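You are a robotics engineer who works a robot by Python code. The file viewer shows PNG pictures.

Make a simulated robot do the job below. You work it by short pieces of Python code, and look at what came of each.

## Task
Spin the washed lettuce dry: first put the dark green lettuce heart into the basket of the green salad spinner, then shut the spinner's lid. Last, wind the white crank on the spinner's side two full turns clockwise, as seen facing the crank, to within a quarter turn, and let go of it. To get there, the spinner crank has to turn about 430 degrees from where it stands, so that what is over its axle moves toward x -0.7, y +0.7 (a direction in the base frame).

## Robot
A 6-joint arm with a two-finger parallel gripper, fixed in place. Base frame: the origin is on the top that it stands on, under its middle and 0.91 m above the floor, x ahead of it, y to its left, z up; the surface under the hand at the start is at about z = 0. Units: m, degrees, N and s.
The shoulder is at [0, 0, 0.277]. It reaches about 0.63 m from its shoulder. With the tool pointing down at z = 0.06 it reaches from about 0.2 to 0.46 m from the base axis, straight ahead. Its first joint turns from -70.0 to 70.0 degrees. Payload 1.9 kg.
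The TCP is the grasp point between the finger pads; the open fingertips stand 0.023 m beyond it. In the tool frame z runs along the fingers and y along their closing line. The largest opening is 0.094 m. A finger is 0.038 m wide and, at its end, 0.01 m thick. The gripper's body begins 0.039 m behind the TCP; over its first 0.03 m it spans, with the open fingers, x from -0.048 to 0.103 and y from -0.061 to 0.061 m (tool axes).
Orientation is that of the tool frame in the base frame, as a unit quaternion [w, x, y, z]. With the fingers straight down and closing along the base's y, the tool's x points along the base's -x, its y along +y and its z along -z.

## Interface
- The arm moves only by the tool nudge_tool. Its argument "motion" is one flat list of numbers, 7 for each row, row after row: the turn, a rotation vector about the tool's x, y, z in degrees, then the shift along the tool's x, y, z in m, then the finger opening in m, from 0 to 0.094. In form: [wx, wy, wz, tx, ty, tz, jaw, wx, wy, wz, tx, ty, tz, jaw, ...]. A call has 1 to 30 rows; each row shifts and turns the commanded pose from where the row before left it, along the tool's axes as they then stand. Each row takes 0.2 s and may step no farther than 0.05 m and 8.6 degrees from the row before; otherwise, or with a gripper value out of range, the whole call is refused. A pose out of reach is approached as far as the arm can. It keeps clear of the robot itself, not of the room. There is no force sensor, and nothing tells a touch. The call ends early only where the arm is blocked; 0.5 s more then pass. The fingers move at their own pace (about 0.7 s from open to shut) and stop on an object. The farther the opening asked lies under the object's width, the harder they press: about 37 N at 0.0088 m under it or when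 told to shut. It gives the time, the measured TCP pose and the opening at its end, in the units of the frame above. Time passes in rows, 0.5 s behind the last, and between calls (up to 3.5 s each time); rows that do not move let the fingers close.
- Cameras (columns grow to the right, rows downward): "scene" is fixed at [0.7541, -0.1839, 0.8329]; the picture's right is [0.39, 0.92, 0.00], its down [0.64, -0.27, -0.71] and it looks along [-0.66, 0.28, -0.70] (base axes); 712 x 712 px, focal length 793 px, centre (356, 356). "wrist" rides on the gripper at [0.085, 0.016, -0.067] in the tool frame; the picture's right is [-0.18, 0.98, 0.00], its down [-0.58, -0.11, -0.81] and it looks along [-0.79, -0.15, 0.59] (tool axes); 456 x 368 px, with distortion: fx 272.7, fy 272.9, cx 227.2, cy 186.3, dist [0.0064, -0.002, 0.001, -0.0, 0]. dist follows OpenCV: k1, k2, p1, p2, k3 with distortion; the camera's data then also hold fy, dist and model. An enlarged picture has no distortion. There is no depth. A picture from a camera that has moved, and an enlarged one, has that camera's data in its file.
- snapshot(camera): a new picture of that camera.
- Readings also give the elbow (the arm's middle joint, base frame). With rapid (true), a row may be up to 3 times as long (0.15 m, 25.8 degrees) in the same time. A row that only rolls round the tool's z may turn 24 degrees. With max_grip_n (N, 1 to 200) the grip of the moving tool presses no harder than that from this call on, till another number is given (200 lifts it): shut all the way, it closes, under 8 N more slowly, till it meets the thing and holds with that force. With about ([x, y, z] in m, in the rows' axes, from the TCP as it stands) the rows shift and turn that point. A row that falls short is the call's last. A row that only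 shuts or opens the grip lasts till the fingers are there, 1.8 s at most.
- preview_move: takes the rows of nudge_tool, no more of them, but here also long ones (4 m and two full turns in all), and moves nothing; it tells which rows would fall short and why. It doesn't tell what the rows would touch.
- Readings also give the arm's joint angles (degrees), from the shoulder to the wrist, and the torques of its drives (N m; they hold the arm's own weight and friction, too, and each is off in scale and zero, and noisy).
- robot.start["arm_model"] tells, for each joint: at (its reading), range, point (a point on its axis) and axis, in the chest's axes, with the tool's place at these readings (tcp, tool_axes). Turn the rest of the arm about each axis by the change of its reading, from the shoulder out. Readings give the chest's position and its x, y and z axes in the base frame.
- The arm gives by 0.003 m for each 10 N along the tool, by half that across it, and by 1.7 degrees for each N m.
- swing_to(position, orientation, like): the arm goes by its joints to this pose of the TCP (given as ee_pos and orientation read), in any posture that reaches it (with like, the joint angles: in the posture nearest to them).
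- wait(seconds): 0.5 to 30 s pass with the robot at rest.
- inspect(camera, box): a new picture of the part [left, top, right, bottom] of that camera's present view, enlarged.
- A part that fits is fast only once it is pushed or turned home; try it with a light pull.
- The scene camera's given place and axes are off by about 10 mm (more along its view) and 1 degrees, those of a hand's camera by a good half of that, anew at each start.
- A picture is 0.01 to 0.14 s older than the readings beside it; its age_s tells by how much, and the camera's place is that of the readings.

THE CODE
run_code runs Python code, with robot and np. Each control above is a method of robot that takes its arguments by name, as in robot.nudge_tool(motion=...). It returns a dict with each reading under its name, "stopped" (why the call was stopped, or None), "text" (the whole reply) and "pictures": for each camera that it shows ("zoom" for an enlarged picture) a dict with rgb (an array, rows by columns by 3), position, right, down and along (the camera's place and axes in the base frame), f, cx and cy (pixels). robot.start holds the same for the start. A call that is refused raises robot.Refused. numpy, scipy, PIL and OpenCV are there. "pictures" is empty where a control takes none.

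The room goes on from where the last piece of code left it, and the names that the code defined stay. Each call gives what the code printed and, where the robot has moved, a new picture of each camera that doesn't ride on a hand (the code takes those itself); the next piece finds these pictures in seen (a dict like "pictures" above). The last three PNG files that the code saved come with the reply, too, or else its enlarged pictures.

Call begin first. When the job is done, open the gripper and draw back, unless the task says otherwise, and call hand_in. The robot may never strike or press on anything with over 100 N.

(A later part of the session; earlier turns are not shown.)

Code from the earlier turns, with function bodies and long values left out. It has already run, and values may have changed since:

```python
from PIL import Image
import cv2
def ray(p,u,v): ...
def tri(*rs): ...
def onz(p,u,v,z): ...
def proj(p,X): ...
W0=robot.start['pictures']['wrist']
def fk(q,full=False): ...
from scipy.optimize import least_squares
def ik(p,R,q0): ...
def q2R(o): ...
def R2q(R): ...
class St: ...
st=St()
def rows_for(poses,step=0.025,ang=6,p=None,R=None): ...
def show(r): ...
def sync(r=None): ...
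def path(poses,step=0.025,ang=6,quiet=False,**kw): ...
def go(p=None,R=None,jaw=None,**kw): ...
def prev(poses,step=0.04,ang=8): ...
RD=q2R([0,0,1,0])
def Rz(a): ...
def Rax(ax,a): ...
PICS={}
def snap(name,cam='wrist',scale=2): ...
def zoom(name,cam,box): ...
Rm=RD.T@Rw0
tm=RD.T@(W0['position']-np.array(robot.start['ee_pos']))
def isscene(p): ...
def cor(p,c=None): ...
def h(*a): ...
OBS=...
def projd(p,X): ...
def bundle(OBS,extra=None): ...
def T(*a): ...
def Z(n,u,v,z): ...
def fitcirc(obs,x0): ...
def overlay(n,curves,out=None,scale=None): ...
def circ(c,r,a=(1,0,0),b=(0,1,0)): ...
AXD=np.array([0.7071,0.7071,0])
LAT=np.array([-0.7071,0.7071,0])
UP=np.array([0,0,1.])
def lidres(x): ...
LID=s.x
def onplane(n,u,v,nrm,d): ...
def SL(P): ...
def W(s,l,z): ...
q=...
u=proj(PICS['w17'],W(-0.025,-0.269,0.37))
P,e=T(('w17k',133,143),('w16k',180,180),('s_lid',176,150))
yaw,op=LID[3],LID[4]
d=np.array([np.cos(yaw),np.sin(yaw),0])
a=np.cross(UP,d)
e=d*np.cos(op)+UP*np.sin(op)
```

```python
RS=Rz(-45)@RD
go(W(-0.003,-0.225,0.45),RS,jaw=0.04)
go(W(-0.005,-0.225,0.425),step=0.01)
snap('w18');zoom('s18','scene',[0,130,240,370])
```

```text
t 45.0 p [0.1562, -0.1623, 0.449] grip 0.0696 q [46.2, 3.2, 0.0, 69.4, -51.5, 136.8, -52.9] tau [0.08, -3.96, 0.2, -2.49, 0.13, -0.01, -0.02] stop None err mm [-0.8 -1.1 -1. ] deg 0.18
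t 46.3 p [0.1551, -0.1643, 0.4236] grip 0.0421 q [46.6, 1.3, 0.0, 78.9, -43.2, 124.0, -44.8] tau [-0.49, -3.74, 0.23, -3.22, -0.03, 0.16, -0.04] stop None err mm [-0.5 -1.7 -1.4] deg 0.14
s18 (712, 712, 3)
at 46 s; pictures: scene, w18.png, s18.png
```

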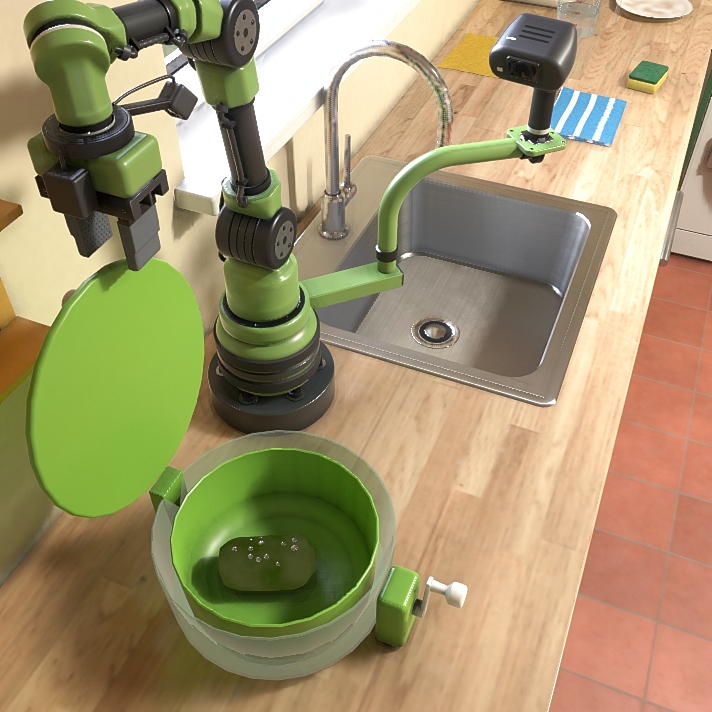

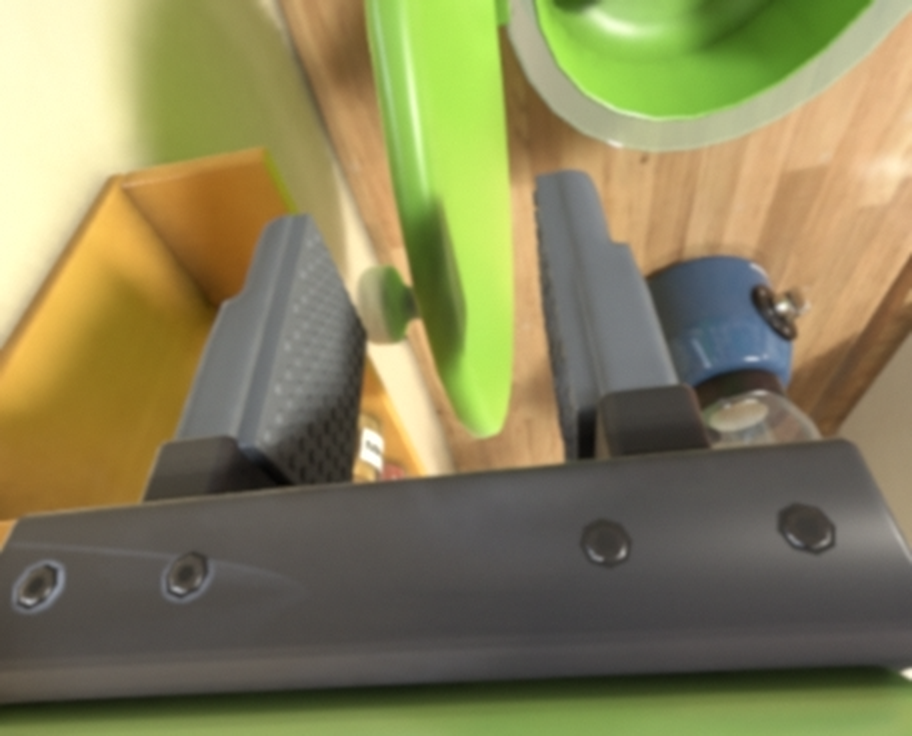

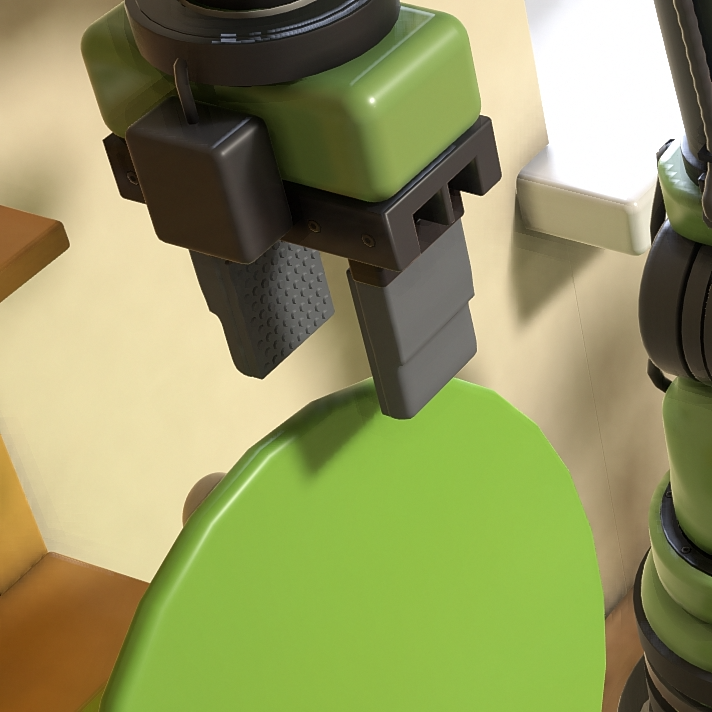

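```python
go(W(-0.006,-0.224,0.396),step=0.008)
go(W(0.010,-0.224,0.397),step=0.005)
go(W(0.027,-0.224,0.398),step=0.005)
go(W(0.044,-0.224,0.398),step=0.005)
go(W(0.038,-0.224,0.398),step=0.005)
show(robot.wait(seconds=1.5))
snap('w19');zoom('s19','scene',[0,180,340,520])
```

```text
t 48.0 p [0.1543, -0.1622, 0.3976] grip 0.04 q [46.7, -0.6, 0.0, 89.1, -36.3, 111.5, -38.0] tau [-0.27, -3.62, 0.12, -3.29, -0.06, 0.13, -0.04] stop None err mm [0.2 0.4 1.6] deg 0.14
t 49.2 p [0.1643, -0.1519, 0.397] grip 0.0401 q [42.6, -0.6, 0.0, 89.1, -36.3, 111.5, -33.9] tau [-0.99, -3.9, 0.18, -2.69, 0.28, 0.08, 0.03] stop None err mm [-1.2 -0.6  0. ] deg 0.14
t 50.4 p [0.1782, -0.1404, 0.3982] grip 0.0401 q [38.4, 0.0, 0.0, 88.2, -36.5, 112.0, -29.9] tau [-0.74, -3.01, 0.18, -3.45, 0.17, 0.08, 0.0] stop None err mm [ 0.7 -1.1  0.2] deg 0.14
t 51.6 p [0.1868, -0.1279, 0.3987] grip 0.0401 q [34.0, 0.3, 0.0, 88.0, -36.6, 111.9, -25.5] tau [-0.89, -4.0, 0.23, -2.77, 0.28, 0.09, 0.02] stop None err mm [-2.7 -0.6  0.7] deg 0.14
t 52.3 p [0.1854, -0.1319, 0.3991] grip 0.04 q [35.5, 0.3, 0.0, 87.8, -36.6, 112.1, -27.2] tau [0.2, -3.08, 0.18, -3.33, -0.04, 0.13, -0.06] stop None err mm [ 0.1 -0.4  1.1] deg 0.18
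t 53.8 p [0.1854, -0.1321, 0.3991] grip 0.04 q [35.5, 0.3, 0.0, 87.8, -36.6, 112.1, -27.2] tau [-0.27, -3.55, 0.21, -2.98, 0.04, 0.06, -0.02] stop None err mm [ 0.1 -0.6  1.1] deg 0.14
s19 (712, 712, 3)
at 54 s; pictures: scene, w19.png, s19.png
```

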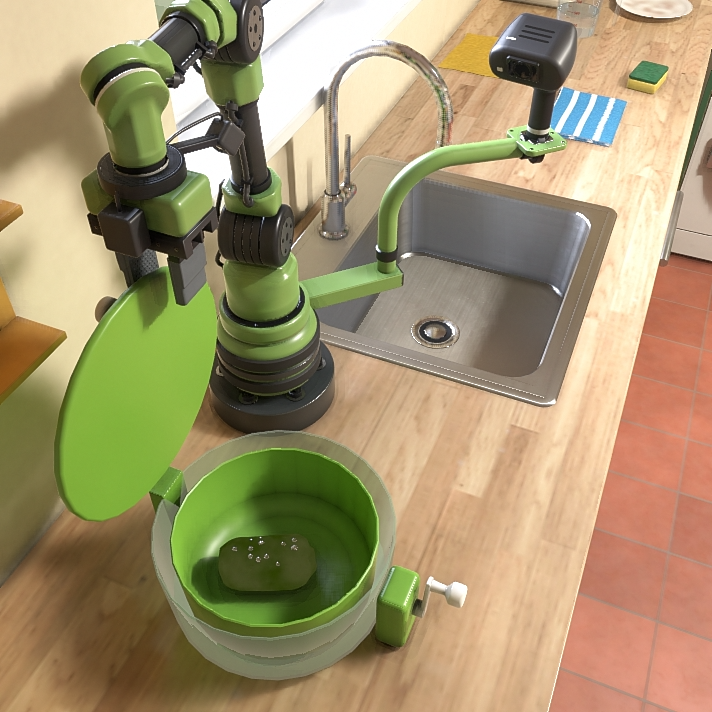

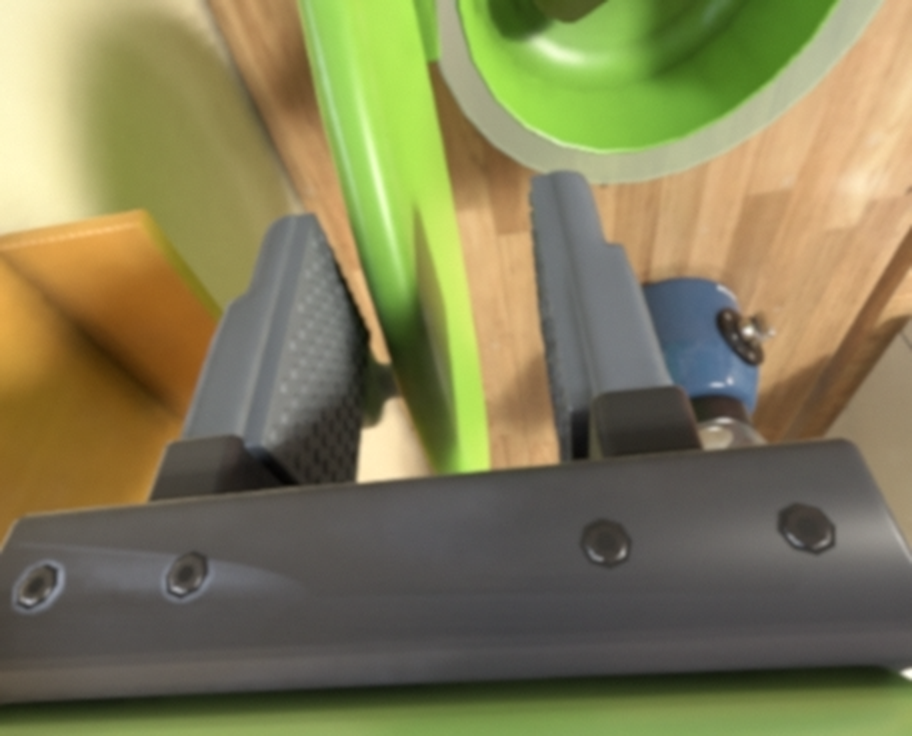

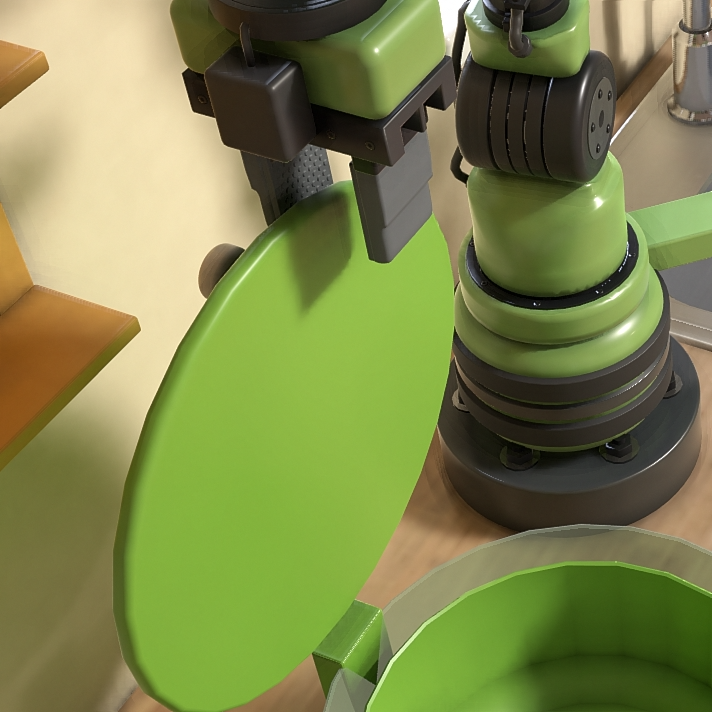

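```python
go(W(0.034,-0.224,0.445),step=0.012)
snap('w20')
RK=Rz(-135)@RD
go(W(0.02,-0.255,0.445),RK,jaw=0.06)
go(W(-0.003,-0.269,0.435),RK,step=0.01)
snap('w21');zoom('s21','scene',[0,160,240,400])
```

```text
t 55.2 p [0.1825, -0.1337, 0.4445] grip 0.04 q [36.4, 3.1, 0.0, 71.1, -49.7, 134.1, -41.1] tau [-0.25, -3.24, 0.23, -2.99, -0.05, 0.14, -0.05] stop None err mm [ 0.1  0.6 -0.5] deg 0.18
t 58.7 p [0.1951, -0.1674, 0.4441] grip 0.0601 q [40.7, 10.7, 0.0, 61.3, -52.8, 138.6, 41.3] tau [-0.08, -4.16, 0.17, -2.98, 0.03, 0.06, 0.03] stop None err mm [ 0.6 -1.2 -0.9] deg 0.23
t 59.7 p [0.1893, -0.1943, 0.435] grip 0.0601 q [45.8, 13.3, 0.0, 60.6, -50.2, 135.0, 38.7] tau [0.23, -4.43, 0.26, -2.62, 0.17, -0.03, 0.03] stop None err mm [ 1.2 -2.  -0. ] deg 0.24
s21 (712, 712, 3)
at 60 s; pictures: scene, w20.png, w21.png, s21.png
```

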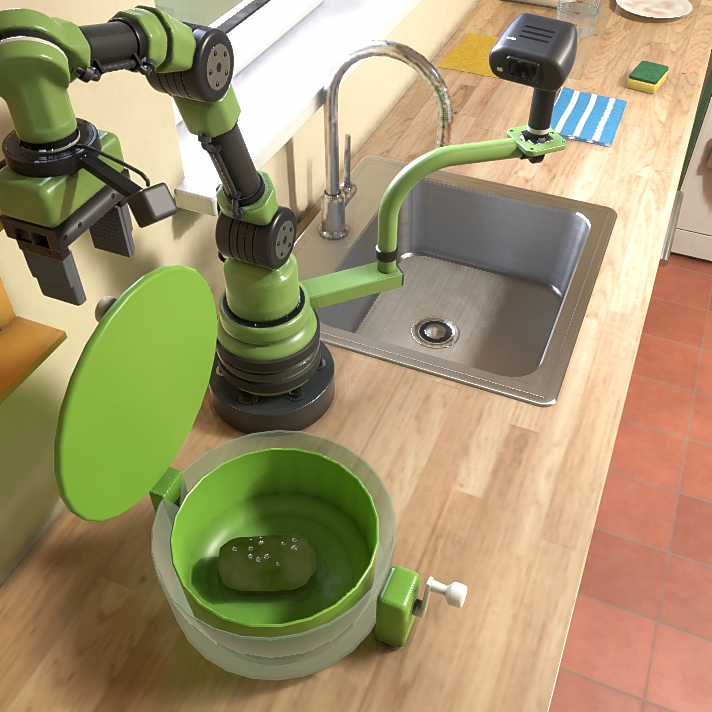

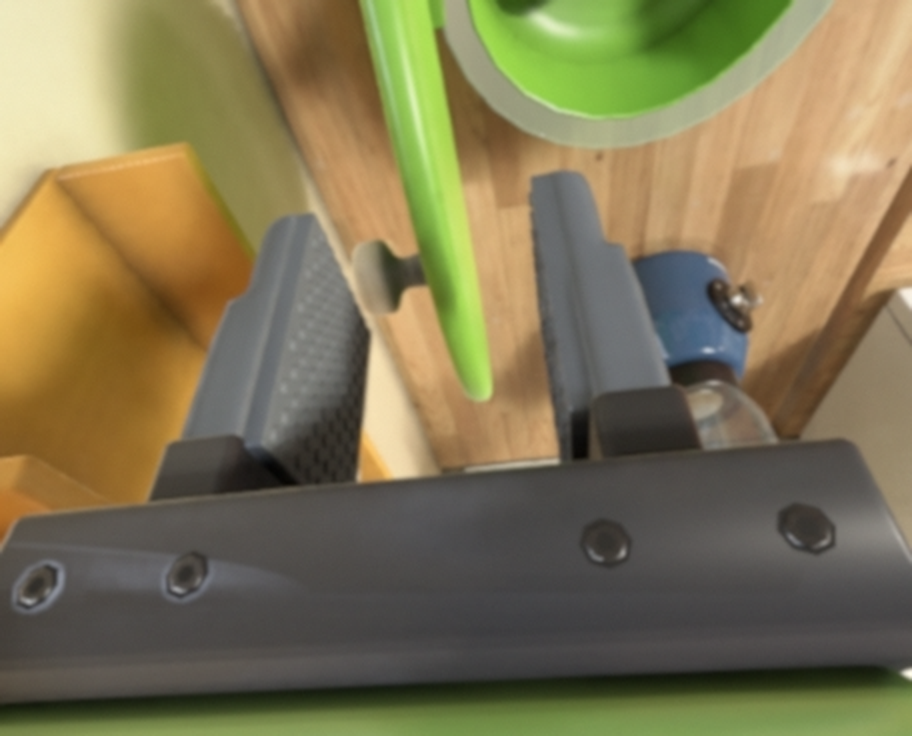

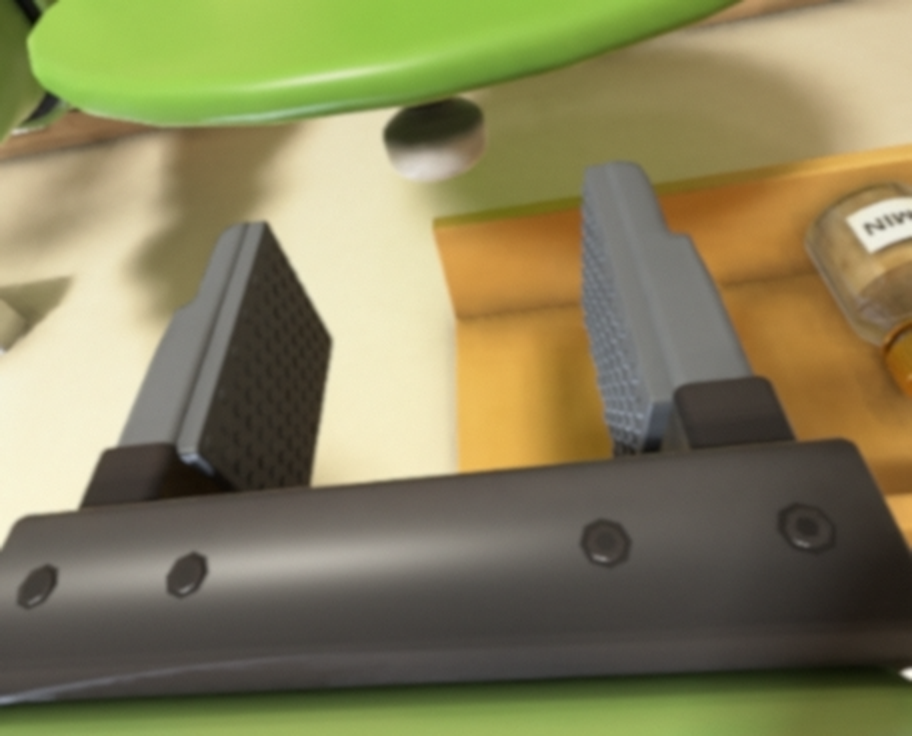

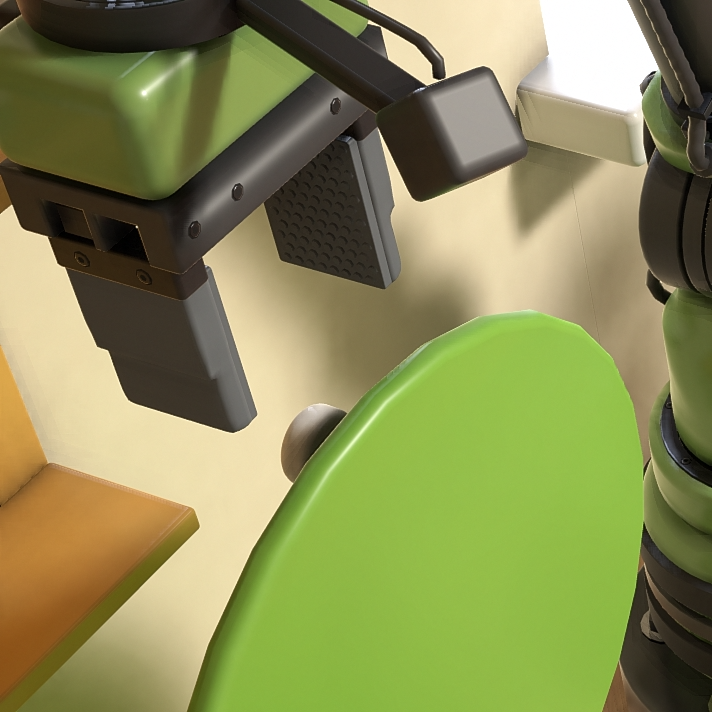

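```python
P,e=T(('w20',*h(374,277)),('w21',*h(435,141)),('s21',320,447));print(SL(P),e)
P,e=T(('w20',*h(374,277)),('w21',*h(435,141)));print(SL(P),e)
print('stem base',SL(onplane('w20',*h(424,270),LAT,P@LAT)))
for uv in [(402,150),(447,150),(420,230),(462,230)]: print(SL(Z('w20',*h(*uv),0.398)))
# finger check in the wrist picture
pp=st.last;Rn=q2R(pp['orientation']);pn=np.array(pp['ee_pos'])
cur=[[pn+Rn@np.array([x,y,z]) for x,z in [(-.019,-.02),(-.019,.023),(.019,.023),(.019,-.02)]] for y in (-.03,.03)]
overlay('w21',cur+[P]);overlay('s21',cur+[P])
```

```text
[ 0.0043 -0.2675  0.3728] [0.0024, 0.0023, 0.0047]
[ 0.0025 -0.268   0.3743] [0.0, 0.0]
stem base [ 0.02   -0.268   0.3743]
[ 0.028  -0.2101  0.398 ]
[ 0.038  -0.2119  0.398 ]
[ 0.027  -0.2328  0.398 ]
[ 0.0378 -0.2347  0.398 ]
at 60 s; pictures: w21_o.png, s21_o.png
```

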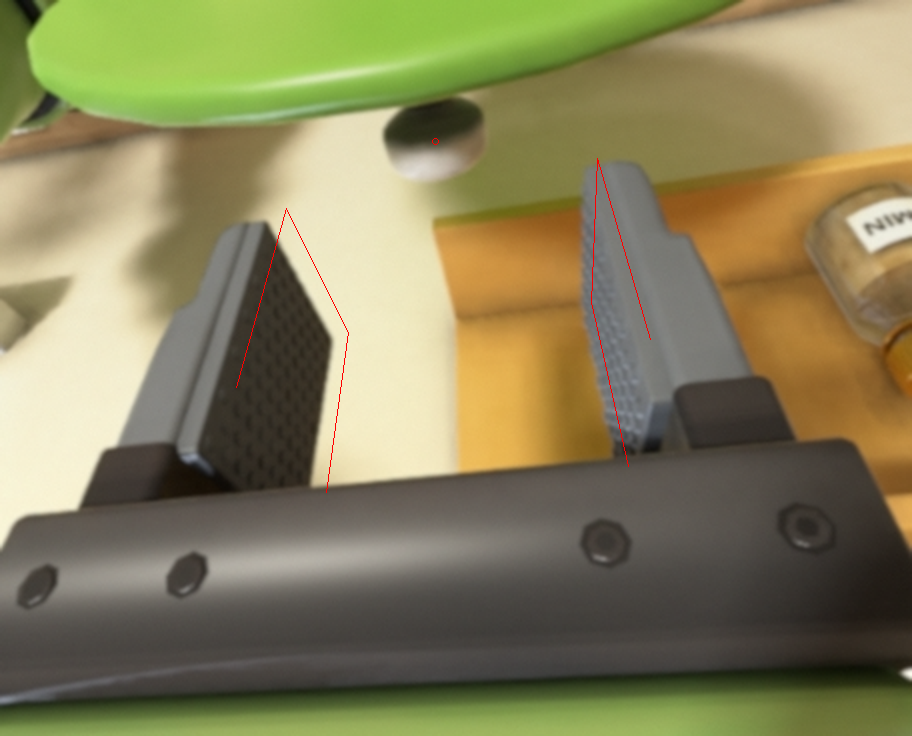

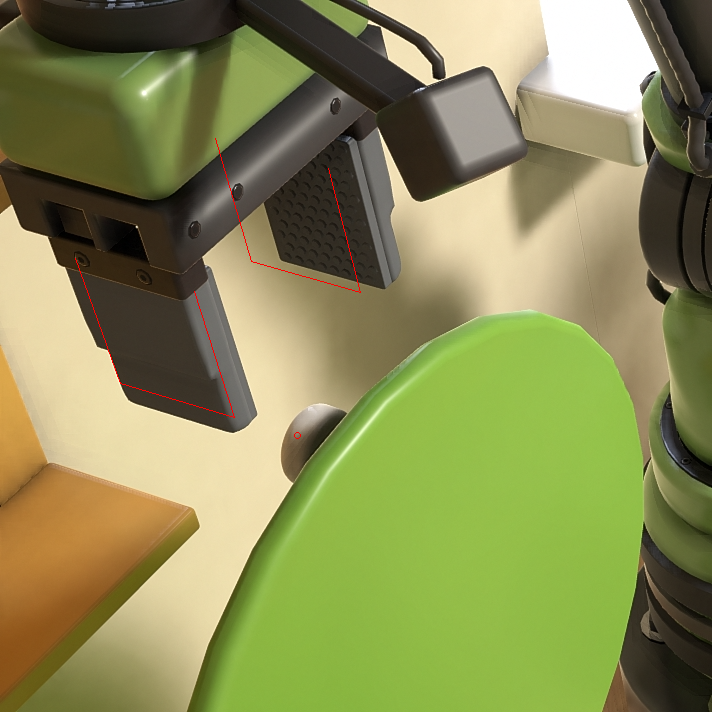

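```python
OBS['s12']=dict(a=(266,379),b=(306,378),c=(306,397),d=(325,404),e=(347,397),f=(334,362))
OBS['w12']=dict(a=h(461,114),b=h(453,70),c=h(472,61),d=h(477,34),e=h(465,9),f=h(424,42))
OBS['w13']=dict(a=h(456,68),b=h(444,32),c=h(459,25),f=h(420,14))
OBS['w7']=dict(A=h(469,325),B=h(461,280),C=h(491,269),D=h(501,237),E=h(487,209),F=h(419,245),G=h(404,149),H=h(359,89),I=h(425,86))
OBS['s21']=dict(r1=(196,509),r2=(48,463))
OBS['w21']=dict(r1=h(434,224),r2=h(457,319),k=h(435,141))
OBS['w20']=dict(r1=h(186,150),r2=h(60,180),k=h(374,277))
OBS['w16']=dict(r1=h(194,100),r2=h(82,155))
OBS['w19']=dict(r1=h(139,218))
OBS['w18']=dict(r1=h(264,155),r2=h(121,185))
p21=np.array(st.last['ee_pos']);R21=q2R(st.last['orientation'])
FW=[((.019,-.04715,.023),h(187,235)),((-.019,-.04715,.023),h(270,349)),((.019,.04715,.023),h(683,153)),((-.019,.04715,.023),h(659,297)),
    ((.019,-.03,.023),h(266,222)),((-.019,-.03,.023),h(333,339)),((.019,.03,.023),h(585,167)),
    ((.019,-.02,.023),h(312,214)),((-.019,-.02,.023),h(369,333)),((.019,.02,.023),h(531,179))]
FS=[('s21',p21+R21@np.array(t),uv) for t,uv in [((-.019,-.03,.023),(279,259)),((.019,-.03,.023),(386,289)),((.019,.03,.023),(258,413))]]
FS+=[('s18',np.array([0.1551,-0.1643,0.4236])+RS@np.array(t),uv) for t,uv in [((-.019,-.02,.023),(263,378)),((.019,-.02,.023),(334,314))]]
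def extra(c,X):
    r=[];p=cor(W0,c)
    for t,uv in FW: r+=list((projd(p,np.array(robot.start['ee_pos'])+RD@np.array(t))-uv)/p['f']/0.006)
    for n,P,uv in FS:
        p=cor(PICS[n],c);r+=list((projd(p,P)-uv)/p['f']/0.0015)
    return np.array(r)
CAL,X=bundle(OBS,extra)
print(CAL[:3],np.degrees(CAL[3:6]),CAL[6:9],np.degrees(CAL[9:]));print(np.round(extra(CAL,X),1))
for k in ['K','k','r1','r2','A','a']: print(k,X[k],SL(X[k]))
P=X['k']
print('stem base',SL(onplane('w20',*h(424,270),LAT,P@LAT)))
for uv in [(402,150),(447,150),(420,230),(462,230)]: print(SL(Z('w20',*h(*uv),0.398)))
bw=fitcirc({'s_sp':[(55,340),(375,52),(677,300),(360,583),(133,160),(580,115),(160,527),(565,505)],
 'w13':[h(90,0),h(160,130),h(290,228),h(520,243),h(660,150),h(735,20)],'w14':[h(258,0),h(330,72),h(530,70),h(605,0)],
 'w12':[h(0,80),h(130,220),h(520,327),h(800,165)],'w17':[h(463,30),h(520,125),h(620,158),h(760,108)]},[0.3,-0.07,0.12,0.12]);print(SL(bw[:3]))
s=least_squares(lidres,[0.19,-0.19,0.27,0.78,1.7,0.125],loss='soft_l1',f_scale=0.002);print(SL(s.x[:3]),s.x[5],np.degrees(s.x[3:5]))
for nm,a in [('hingeblock back R',[('s_sp',50,208),('w13',*h(444,280)),('w12',*h(420,364))]),('back L',[('s_sp',100,143),('w13',*h(382,279)),('w12',*h(342,357))])]:
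    Q,e=T(*a);print(nm,SL(Q),e)
overlay('w21',cur+[P]);overlay('s21',cur+[P])
```

```text
rms 0.8085668692807462 max 3.5226860797206663
[-0.0012  0.0057 -0.0114] [-0.2285  0.0554 -0.6279] [0.0001 0.0032 0.0055] [0.8326 1.1331 0.5033]
[-0.7 -0.5 -0.4  0.7 -3.4 -0.1 -3.1  1.1 -0.2 -0.6 -0.   1.1 -3.2  0.6
  0.6 -0.6  0.7  1.4 -3.5 -0.3 -1.2 -0.  -0.9  0.1  0.3 -0.2  0.6  1.2
  1.5 -0.3]
K [0.4306 0.0677 0.0928] [ 0.3524 -0.2566  0.0928]
k [ 0.1909 -0.1876  0.3722] [ 0.0023 -0.2676  0.3722]
r1 [ 0.1199 -0.2334  0.2959] [-0.0803 -0.2498  0.2959]
r2 [ 0.079  -0.2758  0.3004] [-0.1391 -0.2509  0.3004]
A [0.3619 0.1581 0.0567] [ 0.3677 -0.1441  0.0567]
a [ 0.2772 -0.1281  0.0688] [ 0.1054 -0.2866  0.0688]
stem base [ 0.0196 -0.2676  0.3725]
[ 0.0279 -0.2091  0.398 ]
[ 0.0378 -0.211   0.398 ]
[ 0.0269 -0.2314  0.398 ]
[ 0.0375 -0.2335  0.398 ]
[ 0.2963 -0.083   0.1208  0.1277] [ 1.1 -0.4  0.2  1.4 -1.3 -1.4  1.2 -0.6 -0.5  4.6  2.7  0.9  1.7 -0.7
 -5.4 -1.5 -2.1 -0.7  1.3  1.3 -1.7  1.   1.7 -1.2 -2.7  1.1]
[ 0.1508 -0.2682  0.1208]
[ 0.0033 -0.2712  0.2715] 0.12949902725105 [44.2871 96.3741]
hingeblock back R [ 0.0075 -0.2873  0.1229] [0.0002, 0.0006, 0.0008]
back L [ 0.0094 -0.2503  0.1258] [0.0008, 0.0004, 0.0011]
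at 60 s; pictures: w21_o.png, s21_o.png
```

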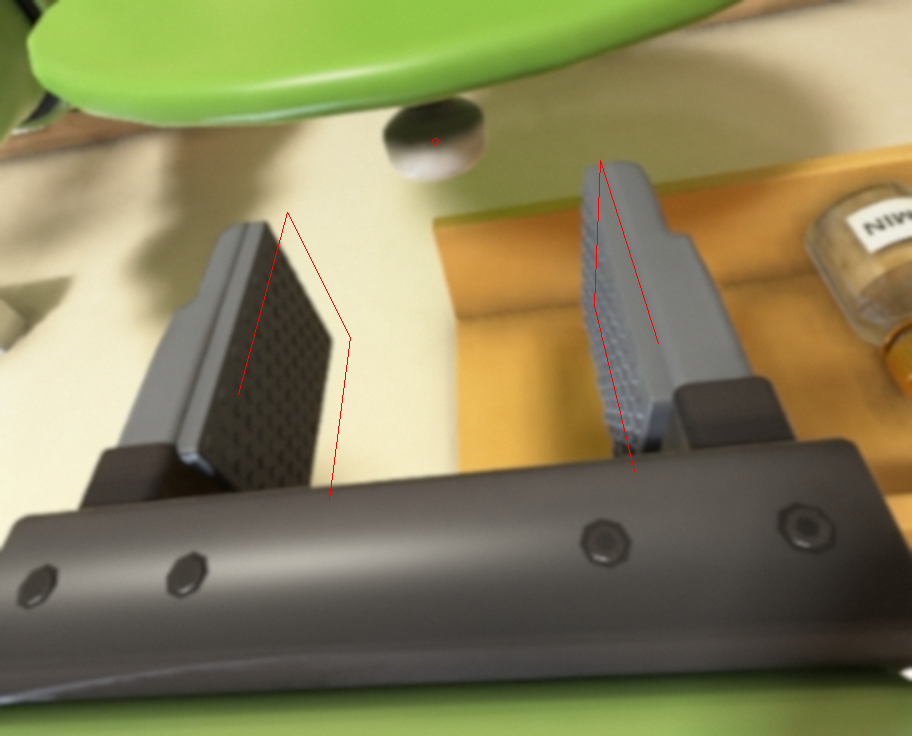

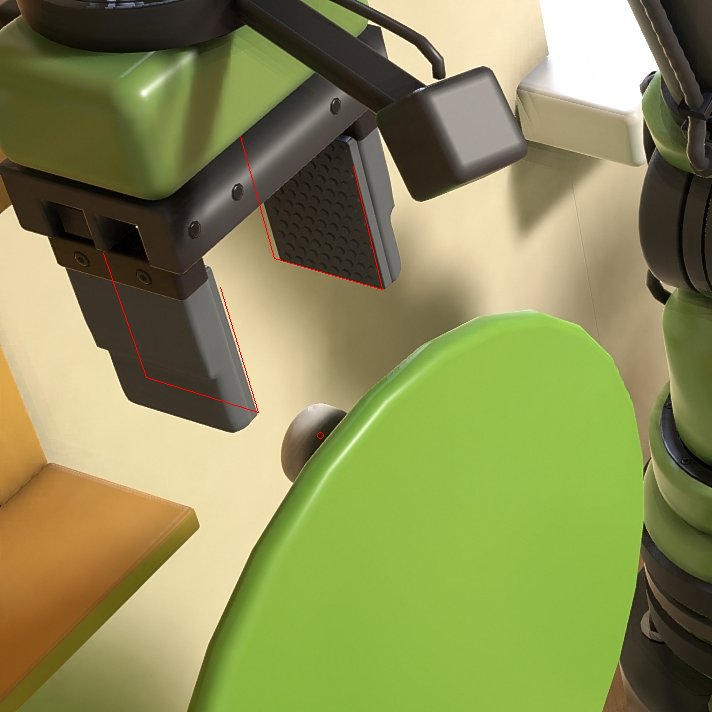

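```python
def toolpose(n):
    p=PICS[n];R=np.c_[p['right'],p['down'],p['along']]@Rm.T;return p['position']-R@tm,R
print(toolpose('w21')[0],p21,toolpose('w18')[0])
p21,R21=toolpose('w21');p18,R18=toolpose('w18')
FS=[('s21',p21+R21@np.array(t),uv) for t,uv in [((-.0185,-.031,.0225),(279,259)),((.0185,-.031,.0225),(386,289)),((.0185,.031,.0225),(258,413))]]
FS+=[('s18',p18+R18@np.array(t),uv) for t,uv in [((-.0185,-.021,.0225),(263,378)),((.0185,-.021,.0225),(334,314))]]
FW=[((t[0]*.0185/.019,t[1]+np.sign(t[1])*0.001,.0225),uv) for t,uv in FW]
CAL,X=bundle(OBS,extra)
print(CAL[:3],np.degrees(CAL[3:6]),CAL[6:9],np.degrees(CAL[9:]));print(np.round(extra(CAL,X),1))
for k in ['K','k','r1','r2','A','a']: print(k,X[k],SL(X[k]))
P=X['k']
print('stem base',SL(onplane('w20',*h(424,270),LAT,P@LAT)))
for uv in [(402,150),(447,150),(420,230),(462,230)]: print(SL(Z('w20',*h(*uv),0.398)))
bw=fitcirc({'s_sp':[(55,340),(375,52),(677,300),(360,583),(133,160),(580,115),(160,527),(565,505)],
 'w13':[h(90,0),h(160,130),h(290,228),h(520,243),h(660,150),h(735,20)],'w14':[h(258,0),h(330,72),h(530,70),h(605,0)],
 'w12':[h(0,80),h(130,220),h(520,327),h(800,165)],'w17':[h(463,30),h(520,125),h(620,158),h(760,108)]},[0.3,-0.07,0.12,0.12]);print(SL(bw[:3]))
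s=least_squares(lidres,[0.19,-0.19,0.27,0.78,1.7,0.125],loss='soft_l1',f_scale=0.002);print(SL(s.x[:3]),s.x[5],np.degrees(s.x[3:5]))
for nm,a in [('hingeblock back R',[('s_sp',50,208),('w13',*h(444,280)),('w12',*h(420,364))]),('back L',[('s_sp',100,143),('w13',*h(382,279)),('w12',*h(342,357))]),
   ('front R',[('s_sp',83,222),('w13',*h(446,257)),('w12',*h(426,338))])]:
    Q,e=T(*a);print(nm,SL(Q),e)
print('knob at 95',SL(T(('w17k',133,143),('w16k',180,180))[0]),SL(onplane('w17k',133,143,LAT,P@LAT)))
```

```text
[ 0.1856 -0.1914  0.4352] [ 0.1893 -0.1943  0.435 ] [ 0.1538 -0.1641  0.4249]
rms 0.7057655144792201 max 3.6411761247140126
[ 0.0061 -0.0012 -0.0132] [-0.5854 -0.3966 -0.5937] [-0.0005  0.0041  0.0044] [0.818  1.2677 0.4935]
[-0.7 -0.2 -1.3 -0.1 -1.8  0.1 -1.7  0.  -0.5 -0.3 -0.9  0.3 -1.4  0.7
  0.1 -0.2 -0.2  0.6 -1.4 -0.2  1.1 -0.8  0.2 -0.9  0.4 -0.  -0.9  1.4
 -0.5  0.5]
K [0.4307 0.0679 0.094 ] [ 0.3526 -0.2565  0.094 ]
k [ 0.1908 -0.1874  0.3733] [ 0.0024 -0.2674  0.3733]
r1 [ 0.1198 -0.2334  0.2971] [-0.0803 -0.2498  0.2971]
r2 [ 0.079  -0.2759  0.3017] [-0.1392 -0.2509  0.3017]
A [0.3618 0.1582 0.0578] [ 0.3677 -0.144   0.0578]
a [ 0.2771 -0.1283  0.0693] [ 0.1052 -0.2867  0.0693]
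stem base [ 0.0195 -0.2674  0.3738]
[ 0.0274 -0.2096  0.398 ]
[ 0.0374 -0.2114  0.398 ]
[ 0.0265 -0.2322  0.398 ]
[ 0.0372 -0.2342  0.398 ]
[ 0.2964 -0.0828  0.1221  0.1278] [ 1.5 -0.4  0.6  1.2 -0.7 -1.4  1.  -0.4 -0.6  4.5  2.6  0.9  1.7 -0.6
 -5.6 -1.6 -2.  -0.5  1.3  1.3 -1.7  1.   1.6 -1.5 -3.   1. ]
[ 0.151  -0.2681  0.1221]
[ 0.0033 -0.2707  0.2732] 0.129733736067982 [44.5467 96.417 ]
hingeblock back R [ 0.0069 -0.2874  0.1237] [0.0002, 0.0008, 0.0007]
back L [ 0.0087 -0.2503  0.1265] [0.0006, 0.0006, 0.001]
front R [ 0.0232 -0.2872  0.1214] [0.0006, 0.0009, 0.0004]
knob at 95 [-0.0352 -0.2675  0.3695] [-0.0353 -0.2674  0.3683]
at 60 s; pictures: none, as the robot has not moved
```

```python
PIV=np.array([0.008,0,0.014])
KN=W(0.0024,-0.2675,0.3733)
go(KN-RK@PIV+[0,0,0.025],step=0.008)
go(KN-RK@PIV,step=0.006)
show(robot.wait(seconds=0.6))
snap('w22');zoom('s22','scene',[20,220,200,400])
```

```text
t 60.8 p [0.1842, -0.1933, 0.413] grip 0.0601 q [46.3, 10.6, 0.0, 71.1, -42.0, 122.1, 46.5] tau [-0.31, -5.2, 0.15, -2.68, 0.14, -0.01, 0.02] stop None err mm [-1.  -0.2  0.7] deg 0.24
t 62.3 p [0.1837, -0.1928, 0.3877] grip 0.0601 q [46.2, 9.4, 0.0, 79.8, -35.9, 110.9, 52.7] tau [-0.41, -5.15, 0.19, -2.86, 0.16, -0.03, 0.03] stop None err mm [-1.5  0.3  0.4] deg 0.29
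t 62.9 p [0.1836, -0.1927, 0.3876] grip 0.0601 q [46.3, 9.4, 0.0, 79.9, -35.8, 110.8, 52.7] tau [-0.3, -4.51, 0.22, -3.08, 0.06, 0.05, -0.03] stop None err mm [-1.6  0.4  0.3] deg 0.24
s22 (712, 712, 3)
at 63 s; pictures: scene, w22.png, s22.png
```

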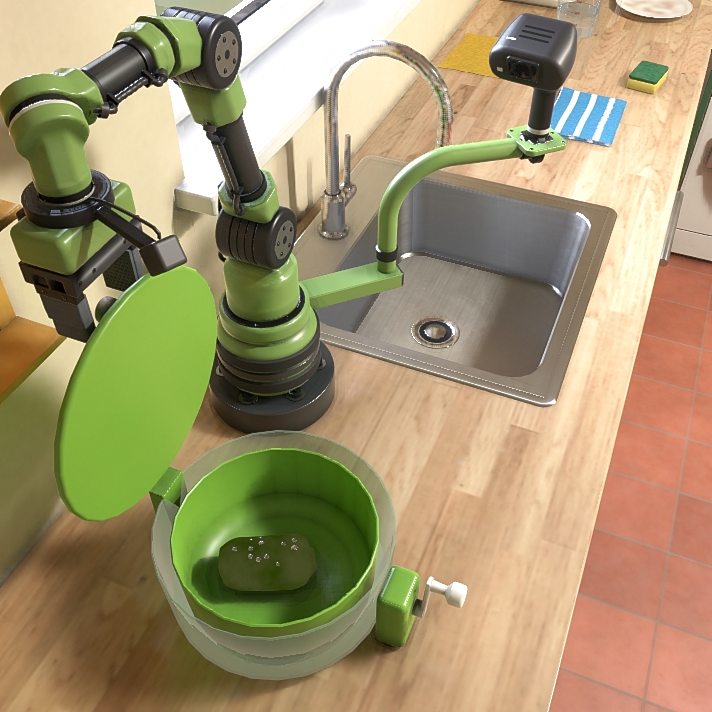

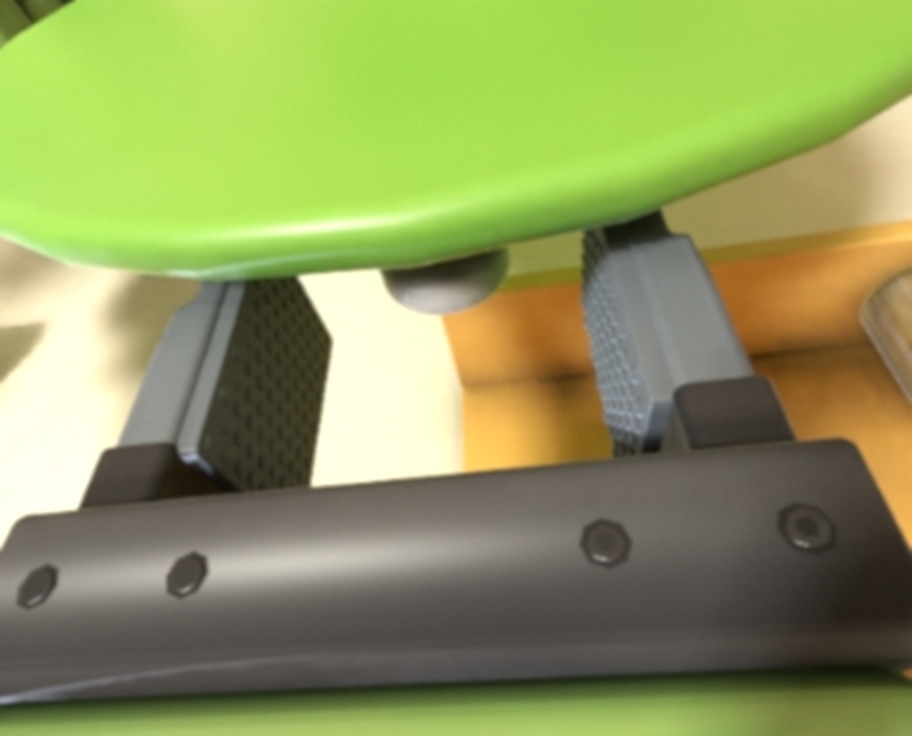

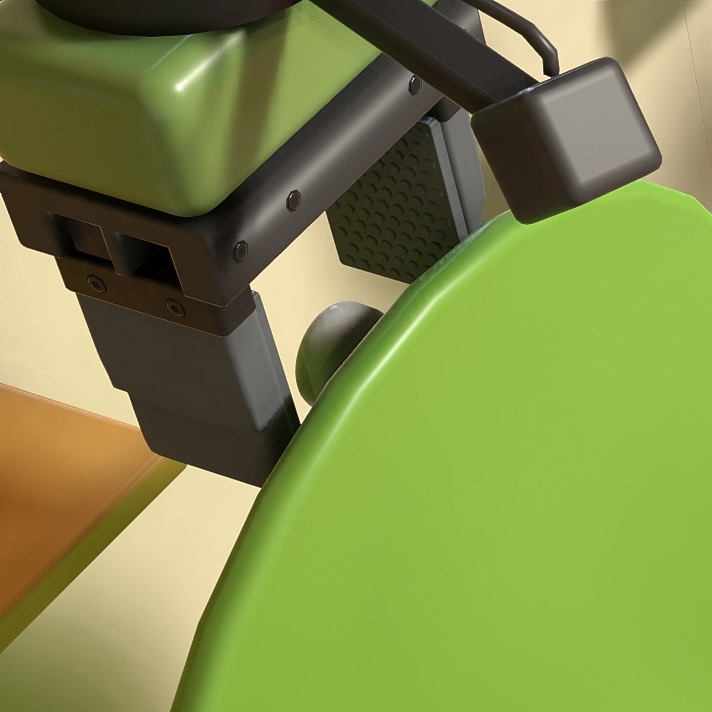

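```python
go(jaw=0.0,max_grip_n=7)
show(robot.wait(seconds=0.6))
Hs,Hz,KR=0.011,0.132,0.2415
def lidpose(a,R=None):
    R=RK if R is None else R
    a=np.radians(a+5);return (W(Hs+KR*np.cos(a),-0.2675,Hz+KR*np.sin(a))-R@PIV,R,0.0)
path([lidpose(a) for a in np.arange(86,59,-1.5)])
snap('w23');
```

```text
t 65.6 p [0.1837, -0.1929, 0.3878] grip 0.0255 q [46.3, 9.4, 0.0, 79.8, -35.9, 110.9, 52.7] tau [-0.2, -4.65, 0.23, -3.0, 0.08, 0.0, 0.0] stop None err mm [-1.5  0.2  0.5] deg 0.24
t 66.2 p [0.1836, -0.1928, 0.3878] grip 0.0255 q [46.3, 9.4, 0.0, 79.8, -35.9, 110.8, 52.7] tau [-0.33, -4.68, 0.25, -3.04, 0.08, 0.03, -0.01] stop None err mm [-1.6  0.3  0.5] deg 0.24
t 70.3 p [0.2599, -0.1186, 0.365] grip 0.0255 q [24.3, 13.2, 0.0, 81.0, -32.5, 103.7, 78.2] tau [-1.47, -5.8, 0.2, -3.35, 0.66, 0.24, 0.02] stop None err mm [-2.2 -2.4 -0.8] deg 0.21
at 70 s; pictures: scene, w23.png
```

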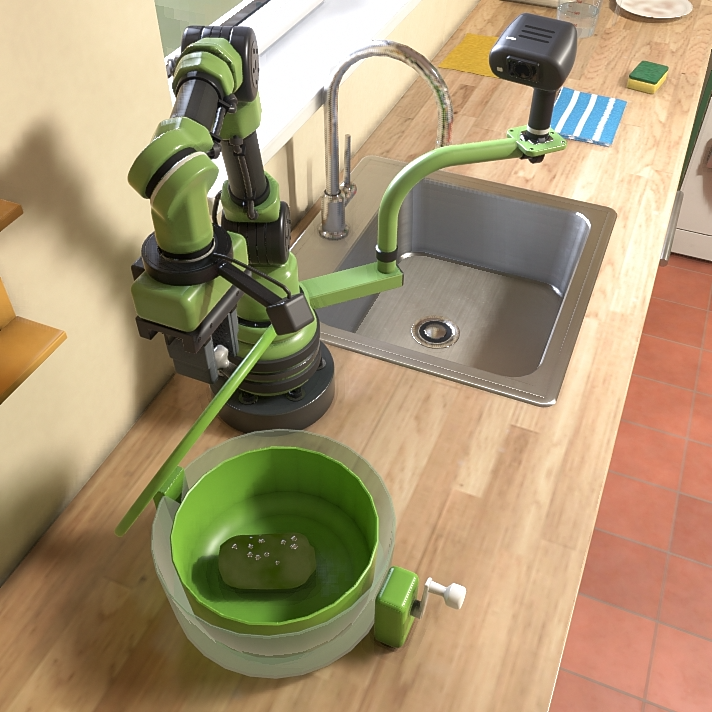

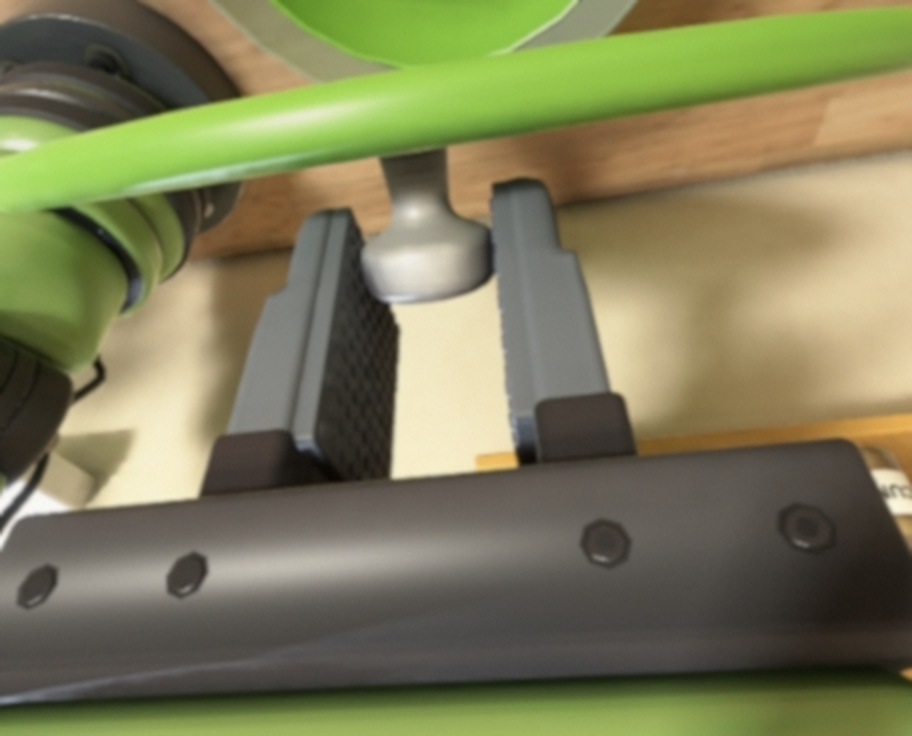

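```python
zoom('s23c','scene',[365,550,485,670]);zoom('s23k','scene',[160,290,280,410]);zoom('s23h','scene',[100,430,220,550])
def knob_in_tool(n,u,v,wpx,diam=0.0265):
    p=cor(PICS[n]);o,d=ray(p,u/2,v/2);z=diam*p['f']*2/wpx;P=o+d*z/(d@p['along']);pt,Rt=toolpose(n);return Rt.T@(P-pt),SL(P)
print(knob_in_tool('w23',428,258,131),knob_in_tool('w21',435,141,101),knob_in_tool('w22',445,268,127))
show(robot.wait(seconds=0.5))
```

```text
s23c (712, 712, 3)
s23k (712, 712, 3)
s23h (712, 712, 3)
(array([ 0.0074, -0.0001,  0.0174]), array([ 0.1071, -0.2643,  0.3476])) (array([0.0037, 0.0005, 0.0671]), array([-0.0003, -0.2668,  0.3681])) (array([0.0033, 0.0026, 0.0184]), array([-0.003 , -0.267 ,  0.3681]))
t 70.8 p [0.2601, -0.1184, 0.3649] grip 0.0255 q [24.3, 13.2, 0.0, 81.0, -32.5, 103.6, 78.2] tau [-0.94, -5.96, 0.18, -3.4, 0.55, 0.36, -0.03] stop None err mm [-2.  -2.2 -0.9] deg 0.21
at 71 s; pictures: scene, s23c.png, s23k.png, s23h.png
```

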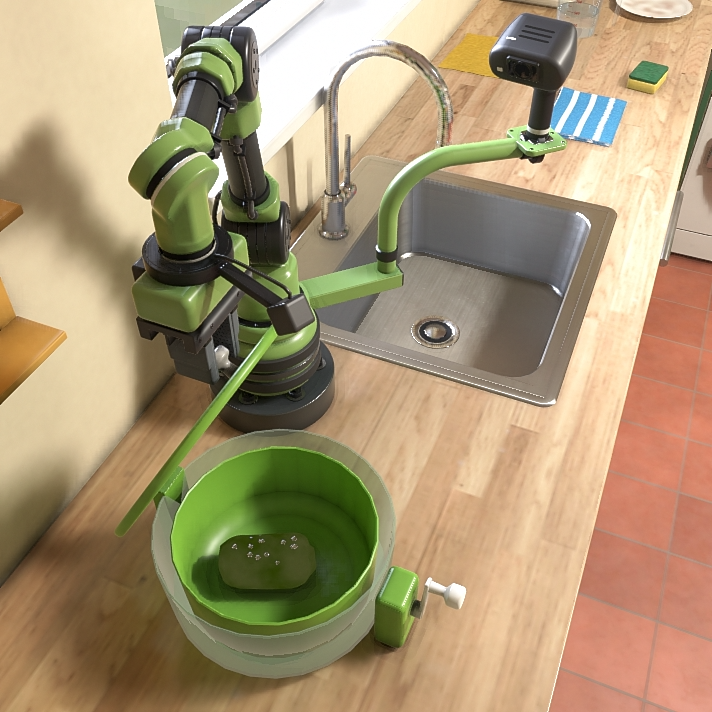

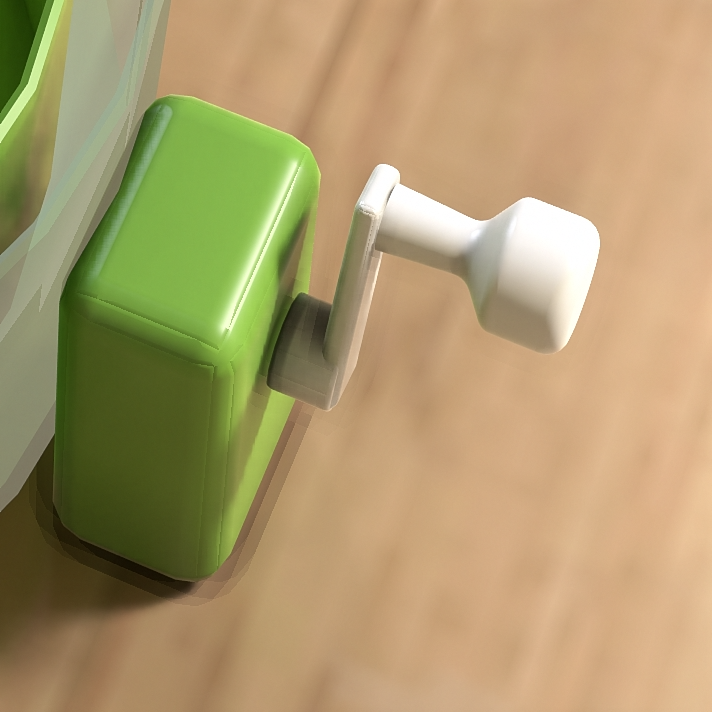

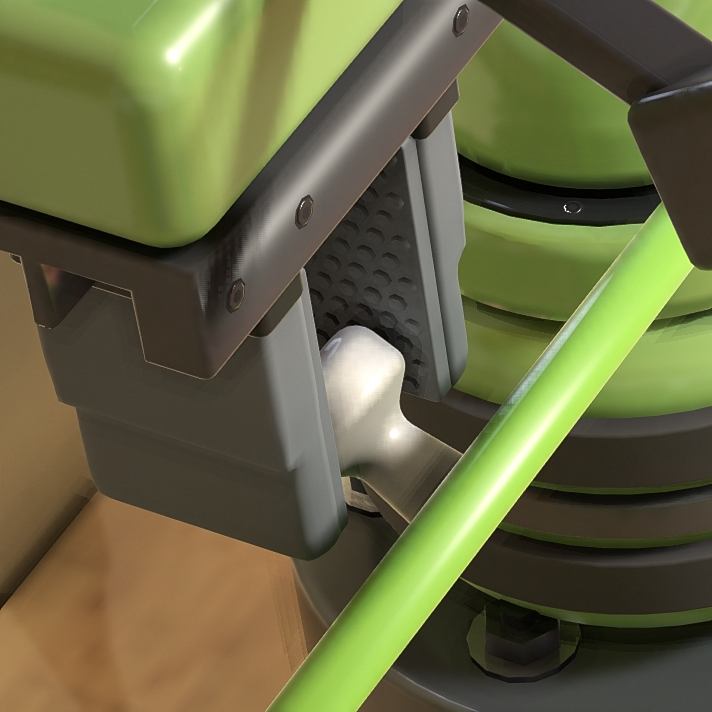

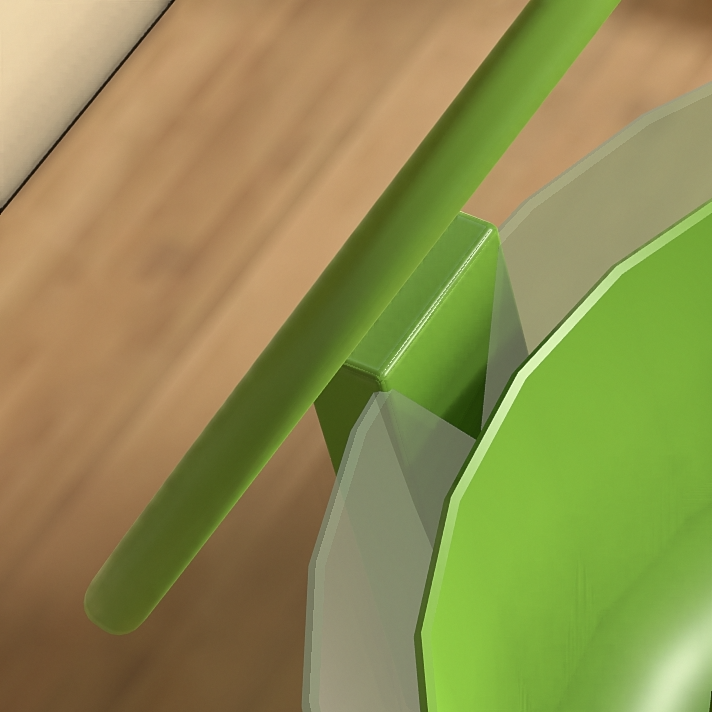

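```python
zoom('s24','scene',[130,400,410,680])
a=PICS['s12']['rgb'];b=PICS['s24']['rgb']
ga=cv2.cvtColor(a,cv2.COLOR_RGB2GRAY).astype(np.float32);gb=cv2.cvtColor(b,cv2.COLOR_RGB2GRAY).astype(np.float32)
Image.fromarray(np.dstack([ga,gb,gb]).astype(np.uint8)).save('diff.png')
```

```text
s24 (712, 712, 3)
at 71 s; pictures: s24.png, diff.png
```

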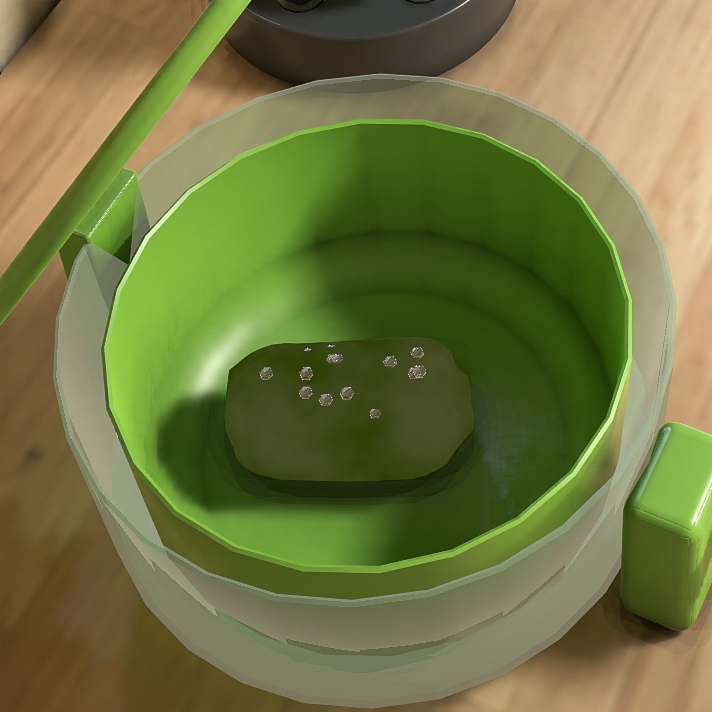

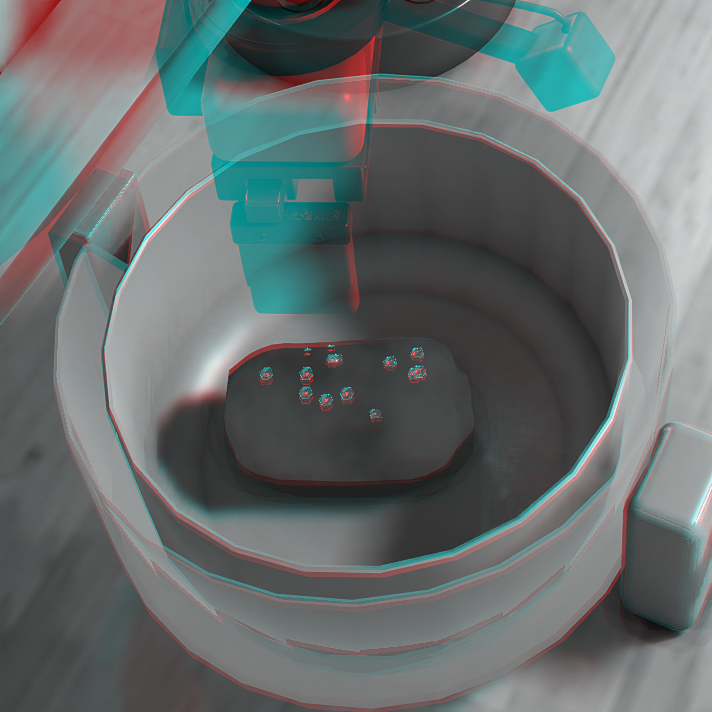

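```python
go(jaw=0.0,max_grip_n=3)
show(robot.wait(seconds=1.0))
def diff(n0,n1,out='diff'):
    ga,gb=[cv2.cvtColor(PICS[n]['rgb'],cv2.COLOR_RGB2GRAY) for n in (n0,n1)]
    Image.fromarray(np.dstack([ga,gb,gb])).save(out+'.png')
zoom('s25','scene',[130,400,410,680]);diff('s24','s25');snap('w25')
```

```text
t 71.2 p [0.2603, -0.1181, 0.3648] grip 0.026 q [24.1, 13.3, 0.0, 81.0, -32.6, 103.7, 78.4] tau [-1.39, -5.92, 0.19, -3.96, 0.52, 0.32, 0.01] stop None err mm [-1.8 -1.9 -1. ] deg 0.26
t 72.2 p [0.2603, -0.1178, 0.3636] grip 0.026 q [24.1, 13.3, 0.0, 81.0, -32.6, 103.6, 78.5] tau [-0.9, -6.49, 0.23, -3.92, 0.55, 0.27, -0.02] stop None err mm [-1.8 -1.6 -2.2] deg 0.26
s25 (712, 712, 3)
at 72 s; pictures: scene, s25.png, diff.png, w25.png
```

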